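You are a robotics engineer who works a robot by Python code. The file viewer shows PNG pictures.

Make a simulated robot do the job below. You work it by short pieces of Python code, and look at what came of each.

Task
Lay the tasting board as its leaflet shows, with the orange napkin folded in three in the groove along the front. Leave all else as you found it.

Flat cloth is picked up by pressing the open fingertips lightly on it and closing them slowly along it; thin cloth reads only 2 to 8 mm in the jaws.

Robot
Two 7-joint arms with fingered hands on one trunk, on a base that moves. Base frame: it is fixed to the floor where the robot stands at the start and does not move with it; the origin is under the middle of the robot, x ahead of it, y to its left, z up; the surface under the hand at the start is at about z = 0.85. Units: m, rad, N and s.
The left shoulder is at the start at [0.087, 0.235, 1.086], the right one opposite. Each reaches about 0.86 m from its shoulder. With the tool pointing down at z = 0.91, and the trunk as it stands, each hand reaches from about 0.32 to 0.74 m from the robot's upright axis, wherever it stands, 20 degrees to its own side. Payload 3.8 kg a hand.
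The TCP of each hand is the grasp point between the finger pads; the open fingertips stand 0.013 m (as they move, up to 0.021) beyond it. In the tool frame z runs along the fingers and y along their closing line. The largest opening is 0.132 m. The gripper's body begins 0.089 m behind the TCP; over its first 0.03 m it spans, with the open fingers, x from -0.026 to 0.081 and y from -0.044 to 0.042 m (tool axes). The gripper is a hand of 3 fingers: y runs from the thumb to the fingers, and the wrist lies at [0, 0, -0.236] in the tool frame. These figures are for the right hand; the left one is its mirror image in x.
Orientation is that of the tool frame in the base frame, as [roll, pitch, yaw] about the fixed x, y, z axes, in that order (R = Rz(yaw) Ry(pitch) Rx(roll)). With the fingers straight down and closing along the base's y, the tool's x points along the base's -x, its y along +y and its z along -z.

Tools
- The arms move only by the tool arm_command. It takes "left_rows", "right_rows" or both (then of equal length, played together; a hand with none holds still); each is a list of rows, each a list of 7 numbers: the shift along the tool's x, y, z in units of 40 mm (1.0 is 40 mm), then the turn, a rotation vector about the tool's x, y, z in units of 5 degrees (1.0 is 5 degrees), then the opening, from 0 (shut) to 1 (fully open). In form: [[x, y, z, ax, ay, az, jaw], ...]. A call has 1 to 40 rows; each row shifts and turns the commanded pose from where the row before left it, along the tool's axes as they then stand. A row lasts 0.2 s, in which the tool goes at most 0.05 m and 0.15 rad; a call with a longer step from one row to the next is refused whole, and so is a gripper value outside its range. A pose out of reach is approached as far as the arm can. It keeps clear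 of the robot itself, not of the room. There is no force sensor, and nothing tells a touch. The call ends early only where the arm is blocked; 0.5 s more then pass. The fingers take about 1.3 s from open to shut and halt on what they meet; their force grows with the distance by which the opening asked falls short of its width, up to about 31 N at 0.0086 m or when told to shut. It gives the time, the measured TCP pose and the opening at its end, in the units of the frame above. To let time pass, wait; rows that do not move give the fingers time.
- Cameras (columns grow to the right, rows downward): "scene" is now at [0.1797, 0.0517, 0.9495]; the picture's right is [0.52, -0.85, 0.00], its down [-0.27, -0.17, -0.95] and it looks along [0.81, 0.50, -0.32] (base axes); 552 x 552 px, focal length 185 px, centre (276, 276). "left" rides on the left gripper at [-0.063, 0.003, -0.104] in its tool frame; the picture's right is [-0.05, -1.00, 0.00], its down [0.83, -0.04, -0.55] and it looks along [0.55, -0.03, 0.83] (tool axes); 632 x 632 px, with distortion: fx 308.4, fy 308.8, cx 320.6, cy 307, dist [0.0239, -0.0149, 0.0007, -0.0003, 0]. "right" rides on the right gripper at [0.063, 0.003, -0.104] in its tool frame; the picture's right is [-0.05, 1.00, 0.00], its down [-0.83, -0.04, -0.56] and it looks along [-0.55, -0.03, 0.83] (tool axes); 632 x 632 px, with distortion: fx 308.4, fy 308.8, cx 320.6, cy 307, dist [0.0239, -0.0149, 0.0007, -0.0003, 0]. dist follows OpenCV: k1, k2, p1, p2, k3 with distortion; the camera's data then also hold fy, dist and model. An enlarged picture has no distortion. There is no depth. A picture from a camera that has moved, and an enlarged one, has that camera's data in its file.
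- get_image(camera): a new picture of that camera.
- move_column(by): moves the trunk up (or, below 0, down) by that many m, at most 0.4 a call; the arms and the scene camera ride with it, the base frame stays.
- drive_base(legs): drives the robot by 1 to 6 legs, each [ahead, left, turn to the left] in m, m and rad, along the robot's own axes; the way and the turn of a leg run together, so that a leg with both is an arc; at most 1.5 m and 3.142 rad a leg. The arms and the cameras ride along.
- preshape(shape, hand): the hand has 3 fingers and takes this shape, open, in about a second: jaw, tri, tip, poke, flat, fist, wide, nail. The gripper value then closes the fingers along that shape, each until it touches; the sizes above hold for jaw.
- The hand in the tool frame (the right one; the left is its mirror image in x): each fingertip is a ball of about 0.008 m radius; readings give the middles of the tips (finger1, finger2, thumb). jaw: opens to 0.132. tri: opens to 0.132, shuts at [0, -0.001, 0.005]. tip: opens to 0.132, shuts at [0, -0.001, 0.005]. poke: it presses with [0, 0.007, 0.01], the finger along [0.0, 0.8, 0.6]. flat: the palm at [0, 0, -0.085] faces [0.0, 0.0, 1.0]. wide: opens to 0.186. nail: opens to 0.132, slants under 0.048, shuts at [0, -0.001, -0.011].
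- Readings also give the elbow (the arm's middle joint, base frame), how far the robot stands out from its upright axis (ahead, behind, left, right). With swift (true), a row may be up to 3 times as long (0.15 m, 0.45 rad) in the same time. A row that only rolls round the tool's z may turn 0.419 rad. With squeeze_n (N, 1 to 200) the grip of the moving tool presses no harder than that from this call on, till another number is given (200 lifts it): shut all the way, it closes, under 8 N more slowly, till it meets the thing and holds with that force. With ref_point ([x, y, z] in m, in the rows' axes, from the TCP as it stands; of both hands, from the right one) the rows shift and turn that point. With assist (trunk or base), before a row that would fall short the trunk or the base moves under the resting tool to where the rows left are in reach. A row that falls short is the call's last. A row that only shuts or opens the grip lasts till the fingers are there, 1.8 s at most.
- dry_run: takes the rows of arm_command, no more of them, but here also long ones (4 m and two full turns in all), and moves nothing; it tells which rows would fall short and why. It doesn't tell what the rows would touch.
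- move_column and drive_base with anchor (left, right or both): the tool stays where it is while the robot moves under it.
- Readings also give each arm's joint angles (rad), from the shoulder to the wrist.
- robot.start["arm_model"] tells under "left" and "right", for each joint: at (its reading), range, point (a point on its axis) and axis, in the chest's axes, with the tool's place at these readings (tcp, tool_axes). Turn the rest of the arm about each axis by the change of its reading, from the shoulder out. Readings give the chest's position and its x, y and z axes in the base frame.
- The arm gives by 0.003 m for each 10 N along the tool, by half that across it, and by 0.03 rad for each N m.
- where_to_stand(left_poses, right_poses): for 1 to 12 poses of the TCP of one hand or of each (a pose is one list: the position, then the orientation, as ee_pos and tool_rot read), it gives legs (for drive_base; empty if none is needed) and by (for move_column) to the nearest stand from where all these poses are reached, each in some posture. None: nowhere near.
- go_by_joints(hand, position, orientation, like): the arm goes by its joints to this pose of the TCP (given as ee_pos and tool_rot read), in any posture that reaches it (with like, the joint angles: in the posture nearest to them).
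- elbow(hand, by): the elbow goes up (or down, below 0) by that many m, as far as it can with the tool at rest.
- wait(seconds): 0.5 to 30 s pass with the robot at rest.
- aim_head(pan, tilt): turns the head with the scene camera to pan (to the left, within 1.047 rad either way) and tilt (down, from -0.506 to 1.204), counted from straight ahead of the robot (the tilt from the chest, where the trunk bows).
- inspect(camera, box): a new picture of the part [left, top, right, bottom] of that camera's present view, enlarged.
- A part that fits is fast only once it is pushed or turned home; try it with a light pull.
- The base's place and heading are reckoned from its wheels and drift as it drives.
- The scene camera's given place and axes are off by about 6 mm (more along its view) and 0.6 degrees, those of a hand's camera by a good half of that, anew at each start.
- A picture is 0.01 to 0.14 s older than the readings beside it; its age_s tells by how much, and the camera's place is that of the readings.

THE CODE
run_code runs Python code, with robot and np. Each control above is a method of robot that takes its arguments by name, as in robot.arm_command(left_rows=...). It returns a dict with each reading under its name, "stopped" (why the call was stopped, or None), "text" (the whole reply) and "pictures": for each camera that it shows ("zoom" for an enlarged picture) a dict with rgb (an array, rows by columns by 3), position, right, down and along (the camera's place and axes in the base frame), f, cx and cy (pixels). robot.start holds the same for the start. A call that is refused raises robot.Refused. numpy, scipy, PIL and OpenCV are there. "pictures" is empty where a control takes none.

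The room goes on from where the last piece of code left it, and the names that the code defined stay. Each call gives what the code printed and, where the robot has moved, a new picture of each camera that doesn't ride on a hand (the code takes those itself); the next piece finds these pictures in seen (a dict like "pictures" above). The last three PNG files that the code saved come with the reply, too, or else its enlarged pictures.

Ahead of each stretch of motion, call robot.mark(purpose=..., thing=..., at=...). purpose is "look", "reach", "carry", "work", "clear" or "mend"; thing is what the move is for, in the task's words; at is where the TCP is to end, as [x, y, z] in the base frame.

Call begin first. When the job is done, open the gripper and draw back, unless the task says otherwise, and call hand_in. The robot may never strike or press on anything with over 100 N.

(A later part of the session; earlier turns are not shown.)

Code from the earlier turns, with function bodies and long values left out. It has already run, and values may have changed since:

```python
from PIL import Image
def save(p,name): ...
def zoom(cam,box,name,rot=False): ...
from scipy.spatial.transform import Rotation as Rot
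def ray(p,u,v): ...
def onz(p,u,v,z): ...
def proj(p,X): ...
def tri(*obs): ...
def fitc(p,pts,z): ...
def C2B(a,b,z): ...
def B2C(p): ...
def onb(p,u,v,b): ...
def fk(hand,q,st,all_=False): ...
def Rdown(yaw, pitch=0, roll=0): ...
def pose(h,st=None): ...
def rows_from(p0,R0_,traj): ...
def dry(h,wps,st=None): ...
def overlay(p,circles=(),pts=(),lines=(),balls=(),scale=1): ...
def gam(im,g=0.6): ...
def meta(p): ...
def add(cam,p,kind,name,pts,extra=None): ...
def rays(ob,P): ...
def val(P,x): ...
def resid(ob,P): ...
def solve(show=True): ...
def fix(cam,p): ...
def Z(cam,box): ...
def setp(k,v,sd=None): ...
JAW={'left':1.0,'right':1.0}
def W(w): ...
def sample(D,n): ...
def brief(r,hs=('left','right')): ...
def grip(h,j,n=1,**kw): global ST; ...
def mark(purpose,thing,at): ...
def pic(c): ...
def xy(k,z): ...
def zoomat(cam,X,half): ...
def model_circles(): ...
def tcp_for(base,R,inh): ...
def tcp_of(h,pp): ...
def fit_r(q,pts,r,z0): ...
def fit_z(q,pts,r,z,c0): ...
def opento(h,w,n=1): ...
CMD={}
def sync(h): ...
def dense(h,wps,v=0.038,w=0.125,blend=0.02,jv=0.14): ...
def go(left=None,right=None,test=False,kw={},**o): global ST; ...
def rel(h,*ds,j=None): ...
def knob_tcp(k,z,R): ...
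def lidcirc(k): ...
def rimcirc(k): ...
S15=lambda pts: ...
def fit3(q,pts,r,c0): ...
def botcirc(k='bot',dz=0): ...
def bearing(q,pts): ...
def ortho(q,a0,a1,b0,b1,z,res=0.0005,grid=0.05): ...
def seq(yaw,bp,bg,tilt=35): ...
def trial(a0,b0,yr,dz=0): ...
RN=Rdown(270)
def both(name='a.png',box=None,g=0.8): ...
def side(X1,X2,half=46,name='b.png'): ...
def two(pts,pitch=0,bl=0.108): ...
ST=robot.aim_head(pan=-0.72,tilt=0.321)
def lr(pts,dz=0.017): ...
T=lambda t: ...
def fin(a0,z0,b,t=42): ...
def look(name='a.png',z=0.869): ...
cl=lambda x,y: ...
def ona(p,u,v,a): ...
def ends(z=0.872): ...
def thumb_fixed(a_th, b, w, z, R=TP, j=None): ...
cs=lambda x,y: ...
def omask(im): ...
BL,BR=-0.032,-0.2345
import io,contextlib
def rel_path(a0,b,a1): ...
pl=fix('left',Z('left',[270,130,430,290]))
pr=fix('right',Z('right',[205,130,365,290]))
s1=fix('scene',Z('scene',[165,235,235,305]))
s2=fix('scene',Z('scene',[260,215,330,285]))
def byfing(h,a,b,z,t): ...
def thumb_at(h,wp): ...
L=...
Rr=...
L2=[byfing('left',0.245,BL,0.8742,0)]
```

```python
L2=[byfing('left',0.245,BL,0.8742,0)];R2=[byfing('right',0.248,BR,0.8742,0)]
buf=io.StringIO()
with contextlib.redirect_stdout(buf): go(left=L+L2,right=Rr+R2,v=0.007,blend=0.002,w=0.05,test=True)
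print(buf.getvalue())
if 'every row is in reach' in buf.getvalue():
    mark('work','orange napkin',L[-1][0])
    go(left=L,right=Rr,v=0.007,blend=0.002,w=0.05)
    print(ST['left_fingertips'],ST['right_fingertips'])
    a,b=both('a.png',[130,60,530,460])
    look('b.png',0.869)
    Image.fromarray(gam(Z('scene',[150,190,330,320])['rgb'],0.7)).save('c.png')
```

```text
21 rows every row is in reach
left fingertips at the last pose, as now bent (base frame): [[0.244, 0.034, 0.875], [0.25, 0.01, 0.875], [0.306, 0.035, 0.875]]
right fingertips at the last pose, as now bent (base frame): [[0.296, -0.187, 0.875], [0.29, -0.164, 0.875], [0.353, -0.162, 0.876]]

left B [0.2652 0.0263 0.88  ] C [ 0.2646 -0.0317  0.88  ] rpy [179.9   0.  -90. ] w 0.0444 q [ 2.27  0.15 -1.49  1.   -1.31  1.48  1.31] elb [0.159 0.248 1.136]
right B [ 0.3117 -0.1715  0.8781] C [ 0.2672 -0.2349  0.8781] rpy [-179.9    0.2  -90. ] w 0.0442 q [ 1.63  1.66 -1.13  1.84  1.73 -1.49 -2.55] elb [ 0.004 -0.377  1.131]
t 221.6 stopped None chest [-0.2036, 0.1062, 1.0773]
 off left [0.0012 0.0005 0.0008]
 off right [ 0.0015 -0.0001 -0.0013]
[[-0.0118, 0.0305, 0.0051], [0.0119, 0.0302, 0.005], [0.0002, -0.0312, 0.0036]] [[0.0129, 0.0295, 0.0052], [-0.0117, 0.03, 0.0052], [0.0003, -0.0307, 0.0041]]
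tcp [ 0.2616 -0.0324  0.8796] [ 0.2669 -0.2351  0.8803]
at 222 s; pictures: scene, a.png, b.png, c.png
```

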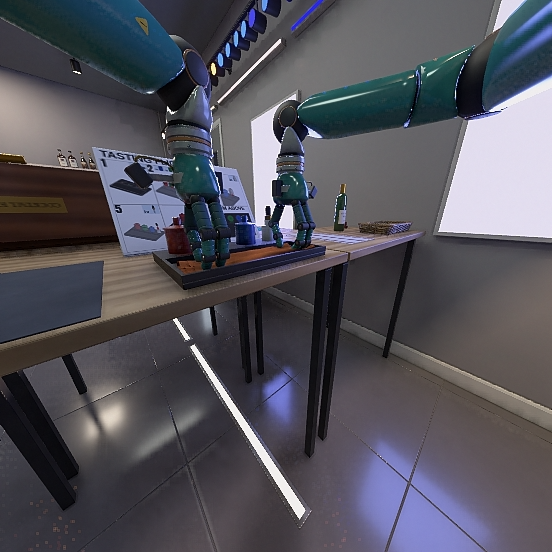

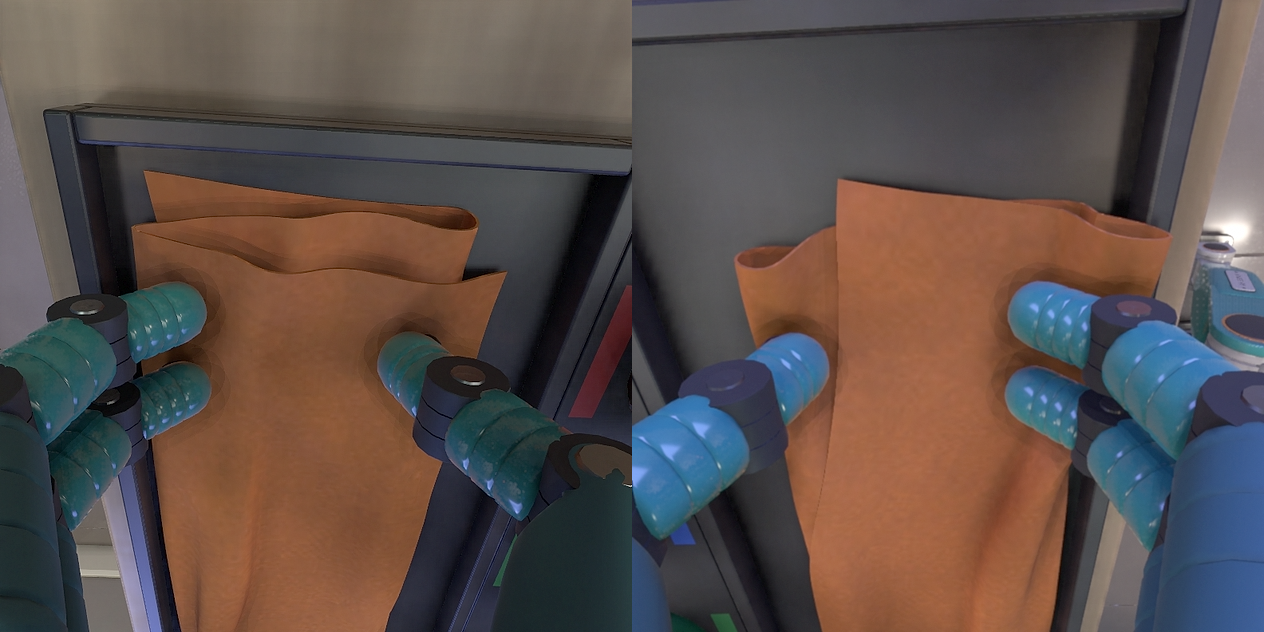

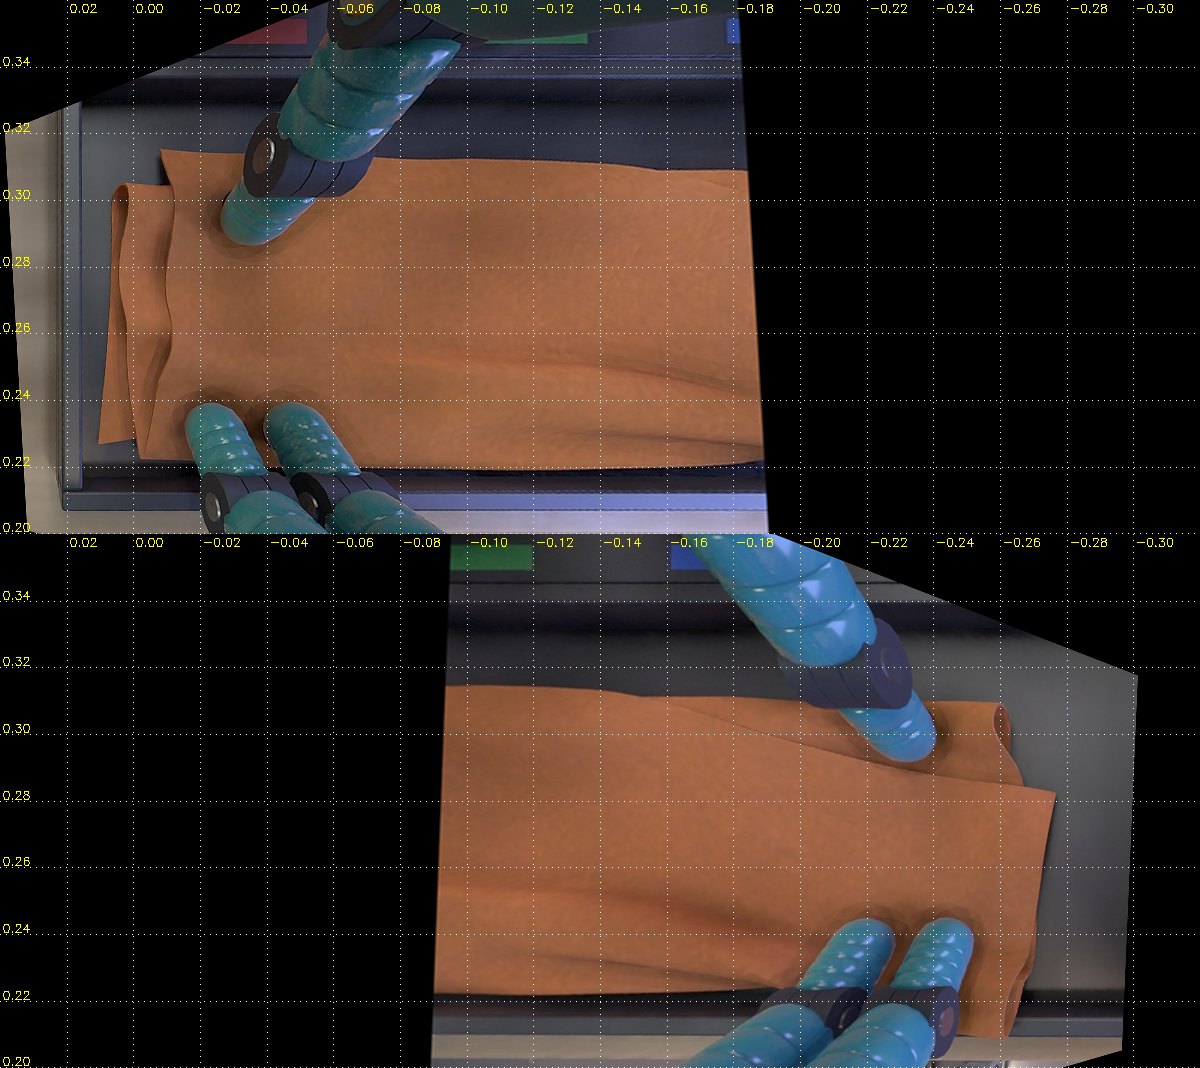

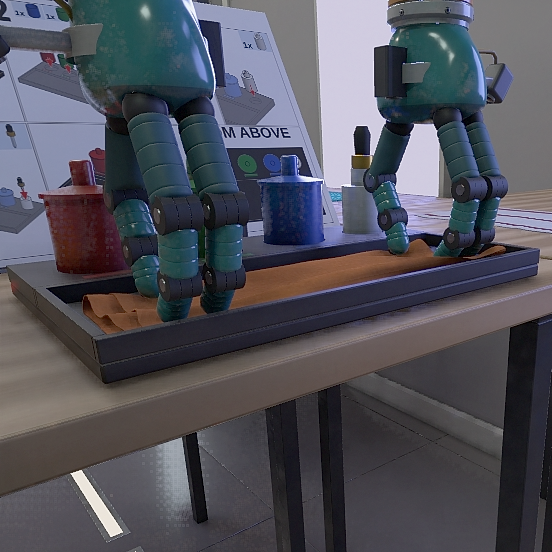

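```python
L=[byfing('left',0.2335,BL,0.8728,0),byfing('left',0.242,BL-0.006,0.8728,0)]
Rr=[byfing('right',0.2365,BR,0.8728,0),byfing('right',0.249,BR-0.006,0.8728,0)]
mark('work','orange napkin',L[-1][0])
go(left=L,right=Rr,v=0.004,blend=0.001,w=0.05)
print(ST['left_fingertips'],ST['right_fingertips'])
a,b=both('a.png',[130,60,530,460])
look('b.png',0.869)
Image.fromarray(gam(Z('scene',[150,190,330,320])['rgb'],0.7)).save('c.png')
```

```text
left B [0.2745 0.0217 0.8782] C [ 0.2727 -0.0382  0.8782] rpy [179.9   0.1 -89.9] w 0.0446 q [ 2.27  0.11 -1.49  0.92 -1.31  1.49  1.27] elb [0.153 0.237 1.136]
right B [ 0.3249 -0.174   0.8785] C [ 0.2795 -0.2402  0.8785] rpy [-179.9    0.1  -90. ] w 0.0442 q [ 1.68  1.63 -1.19  1.78  1.73 -1.49 -2.58] elb [ 0.01  -0.373  1.133]
t 223.1 stopped None chest [-0.2035, 0.1063, 1.0772]
 off left [ 0.0004 -0.0001  0.0003]
 off right [0.0007 0.0005 0.0005]
[[-0.0118, 0.0305, 0.0051], [0.0119, 0.0302, 0.005], [0.0002, -0.0312, 0.0036]] [[0.0129, 0.0295, 0.0052], [-0.0117, 0.03, 0.0052], [0.0003, -0.0307, 0.0041]]
tcp [ 0.2708 -0.0373  0.8777] [ 0.2779 -0.2399  0.8784]
at 223 s; pictures: scene, a.png, b.png, c.png
```

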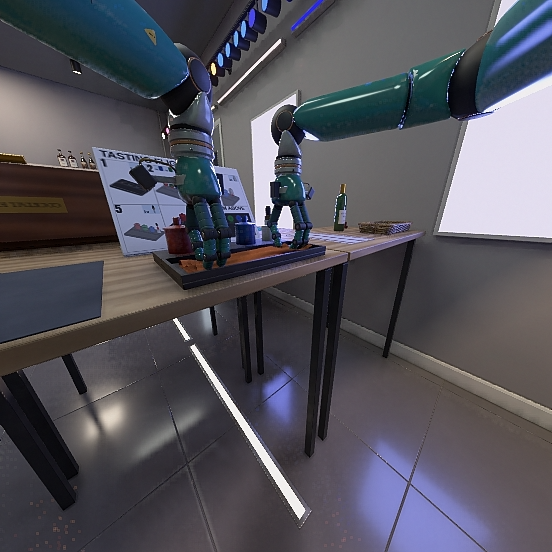

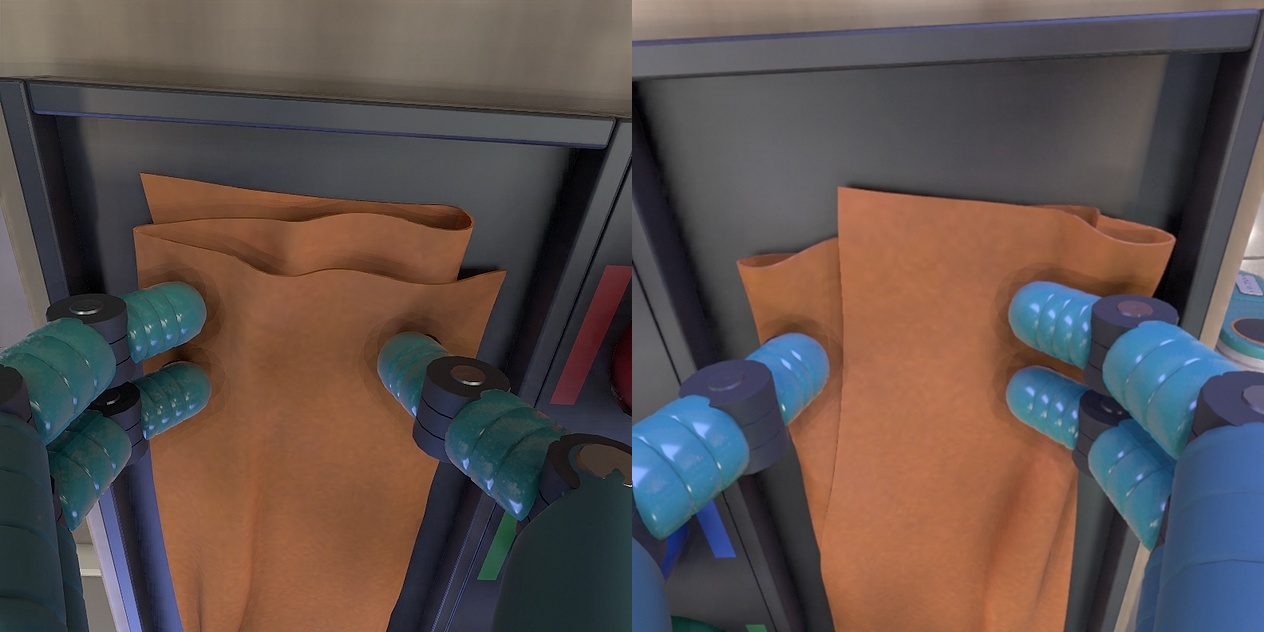

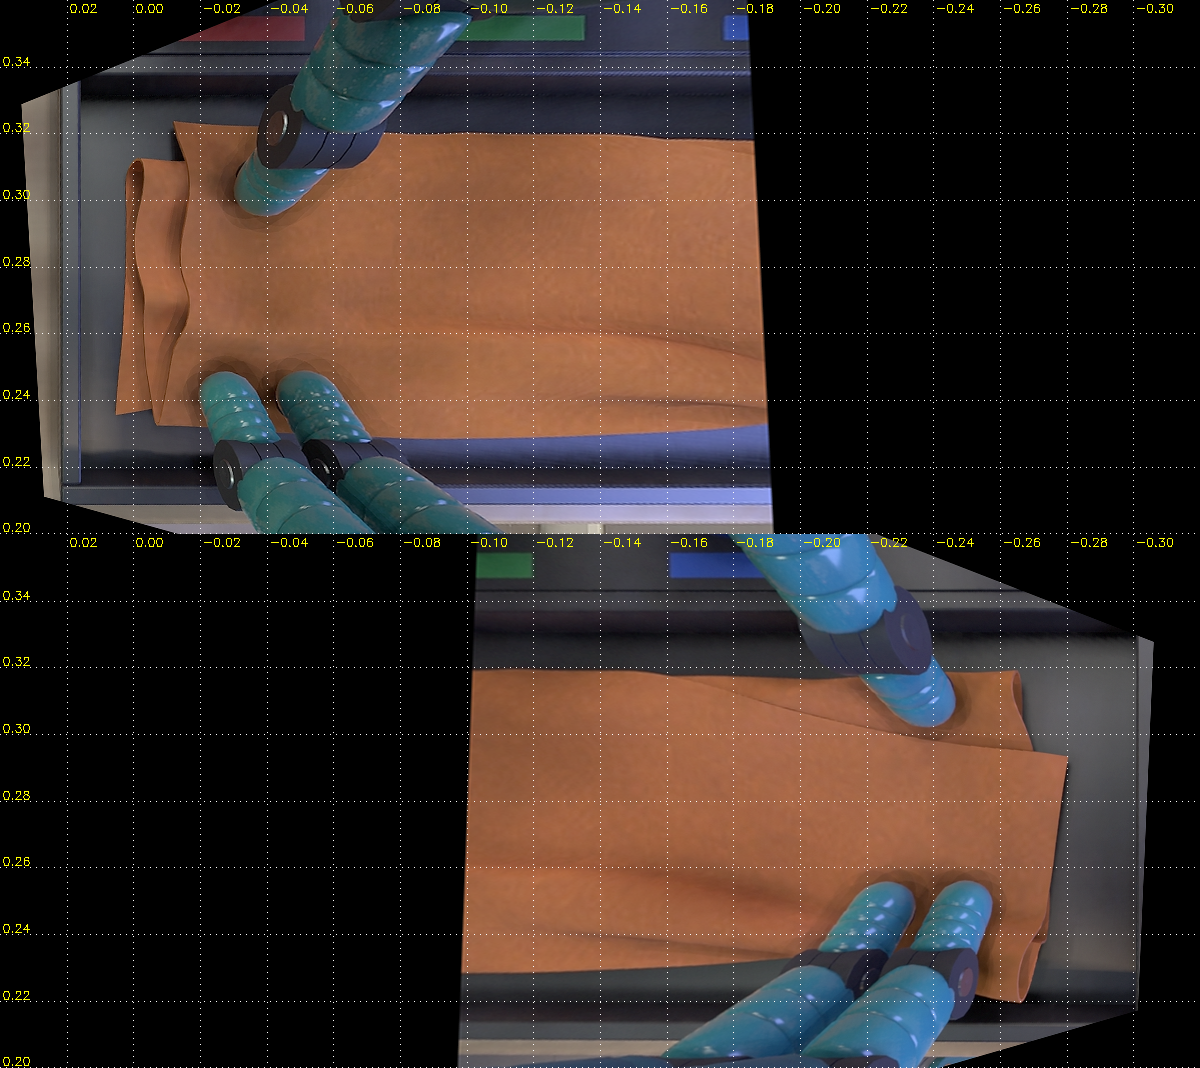

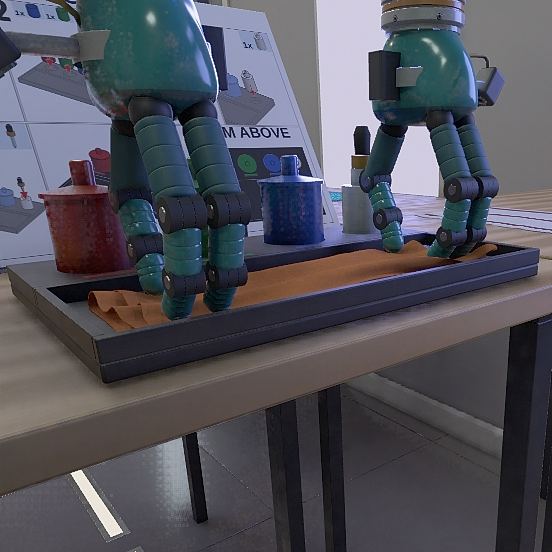

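```python
def out(h):
    p=B2C(CMD[h][0])
    return [(C2B(p[0],p[1],0.90),RN),(C2B(p[0]-0.018,p[1],0.96),RN,W(0.06)),(C2B(0.215,p[1],1.04),RN,1.0)]
L,Rr=out('left'),out('right')
buf=io.StringIO()
with contextlib.redirect_stdout(buf): go(left=L,right=Rr,v=0.016,blend=0.008,test=True)
print(buf.getvalue())
if 'every row is in reach' in buf.getvalue():
    mark('clear','orange napkin',L[-1][0])
    go(left=L,right=Rr,v=0.016,blend=0.008)
    a,b=both('a.png')
    look('b.png',0.869)
    Image.fromarray(gam(Z('scene',[140,170,335,320])['rgb'],0.7)).save('c.png')
```

```text
14 rows every row is in reach
left fingertips at the last pose, as now bent (base frame): [[0.187, 0.015, 1.035], [0.192, -0.009, 1.035], [0.249, 0.016, 1.036]]
right fingertips at the last pose, as now bent (base frame): [[0.236, -0.207, 1.035], [0.23, -0.183, 1.035], [0.293, -0.182, 1.036]]

left B [0.2181 0.0102 1.0423] C [ 0.2151 -0.0372  1.0423] rpy [180.   0. -90.] w 0.1318 q [ 2.52  0.2  -1.34  0.99 -1.15  1.71  1.37] elb [0.132 0.248 1.221]
right B [ 0.2612 -0.1889  1.0392] C [ 0.2141 -0.241   1.0392] rpy [-179.9    0.1  -90. ] w 0.1316 q [ 1.89  1.78 -0.97  1.84  1.94 -1.88 -2.52] elb [-0.029 -0.38   1.174]
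t 226.3 stopped None chest [-0.2035, 0.1063, 1.0772]
 off left [-0.      0.0008  0.0023]
 off right [-0.0008 -0.0006 -0.0008]
tcp [ 0.2123 -0.0381  1.0411] [ 0.2149 -0.2395  1.0393]
at 226 s; pictures: scene, a.png, b.png, c.png
```

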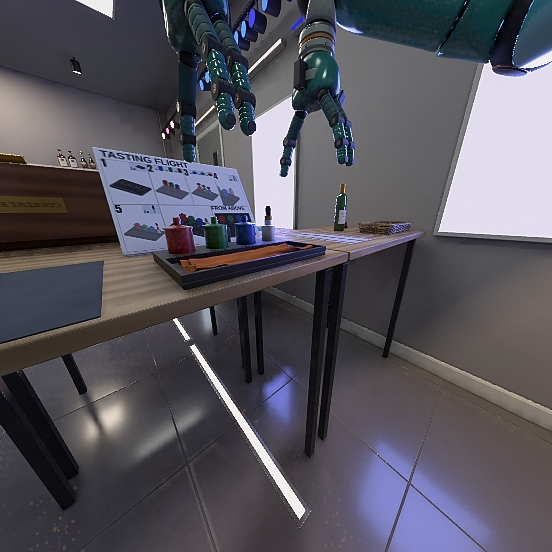

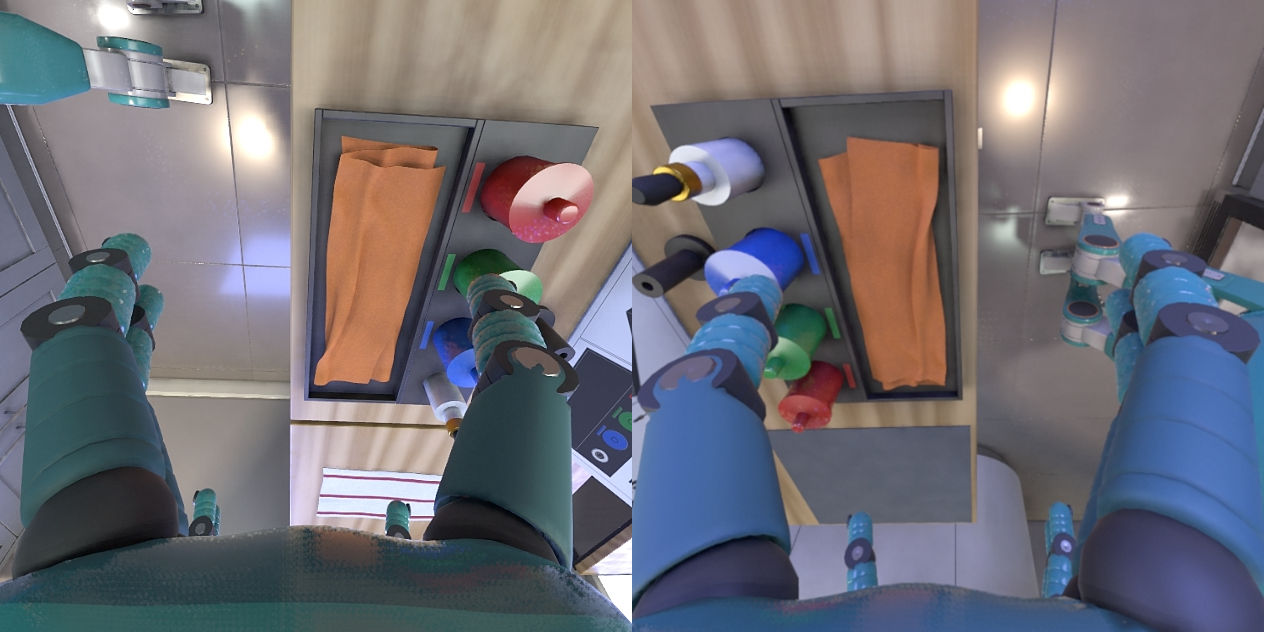

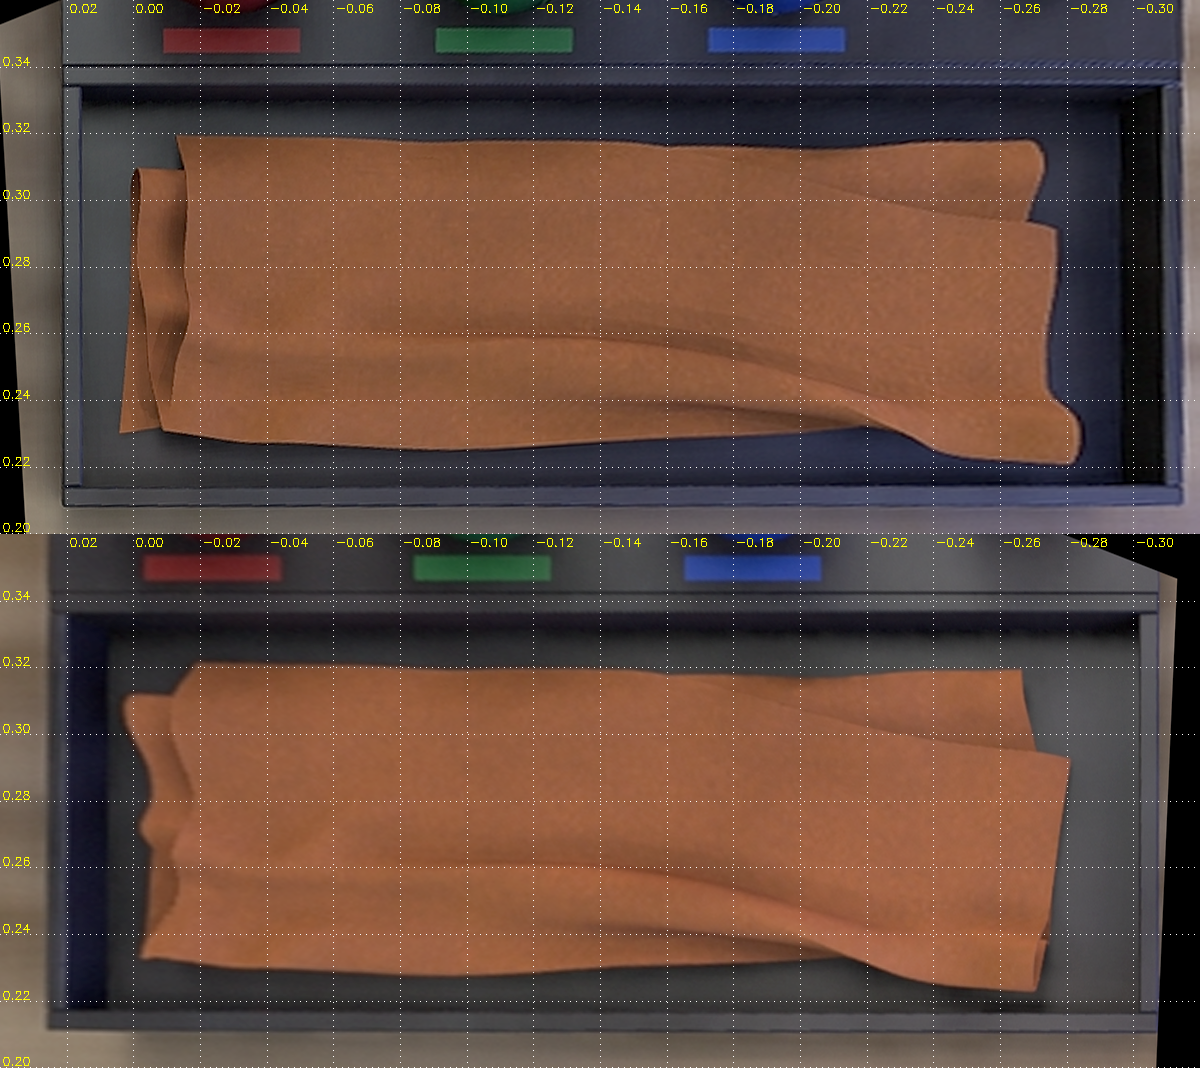

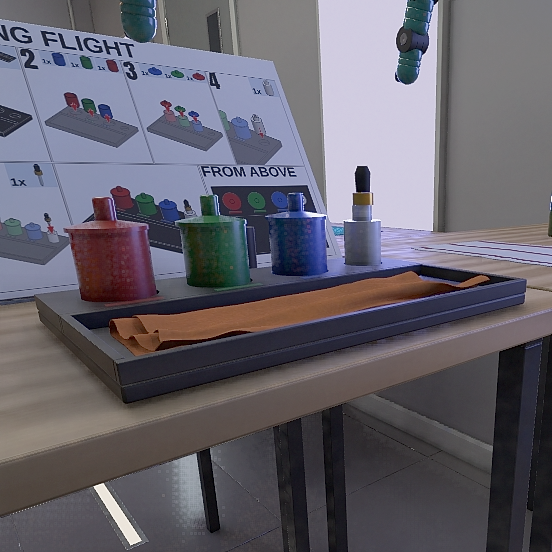

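```python
s1=Z('scene',[155,205,235,265]);s2=Z('scene',[215,195,295,255])
Image.fromarray(gam(np.hstack([s1['rgb'],s2['rgb']]),0.7)).save('a.png')
Image.fromarray(gam(Z('scene',[85,140,265,280])['rgb'],0.7)).save('b.png')
```

```text
at 226 s; pictures: a.png, b.png
```

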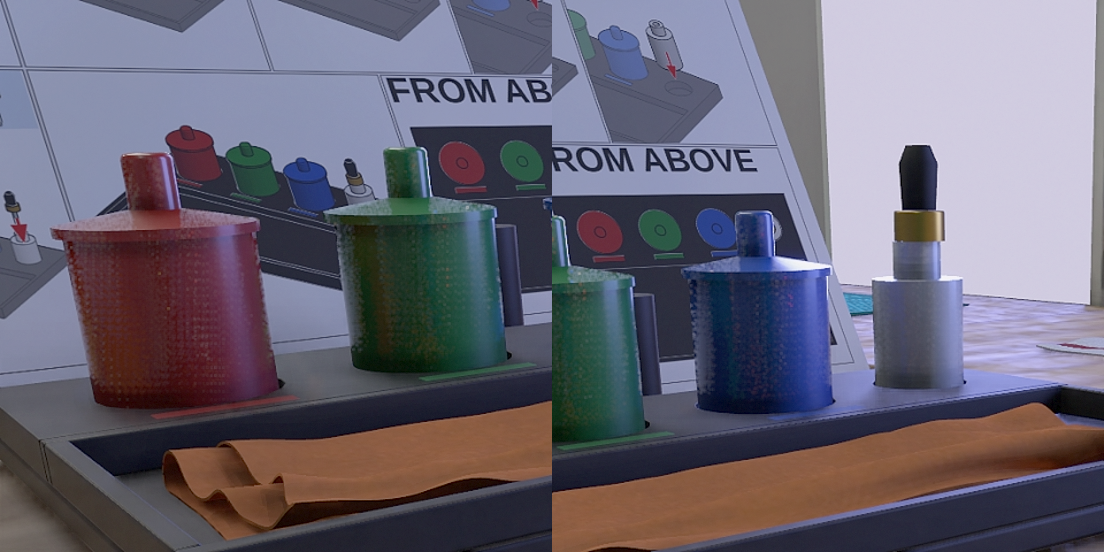

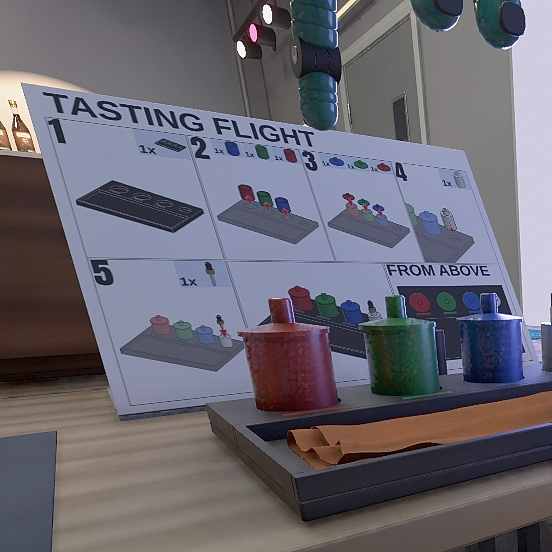

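Request:
hand_in()

```text
Handed in.
```

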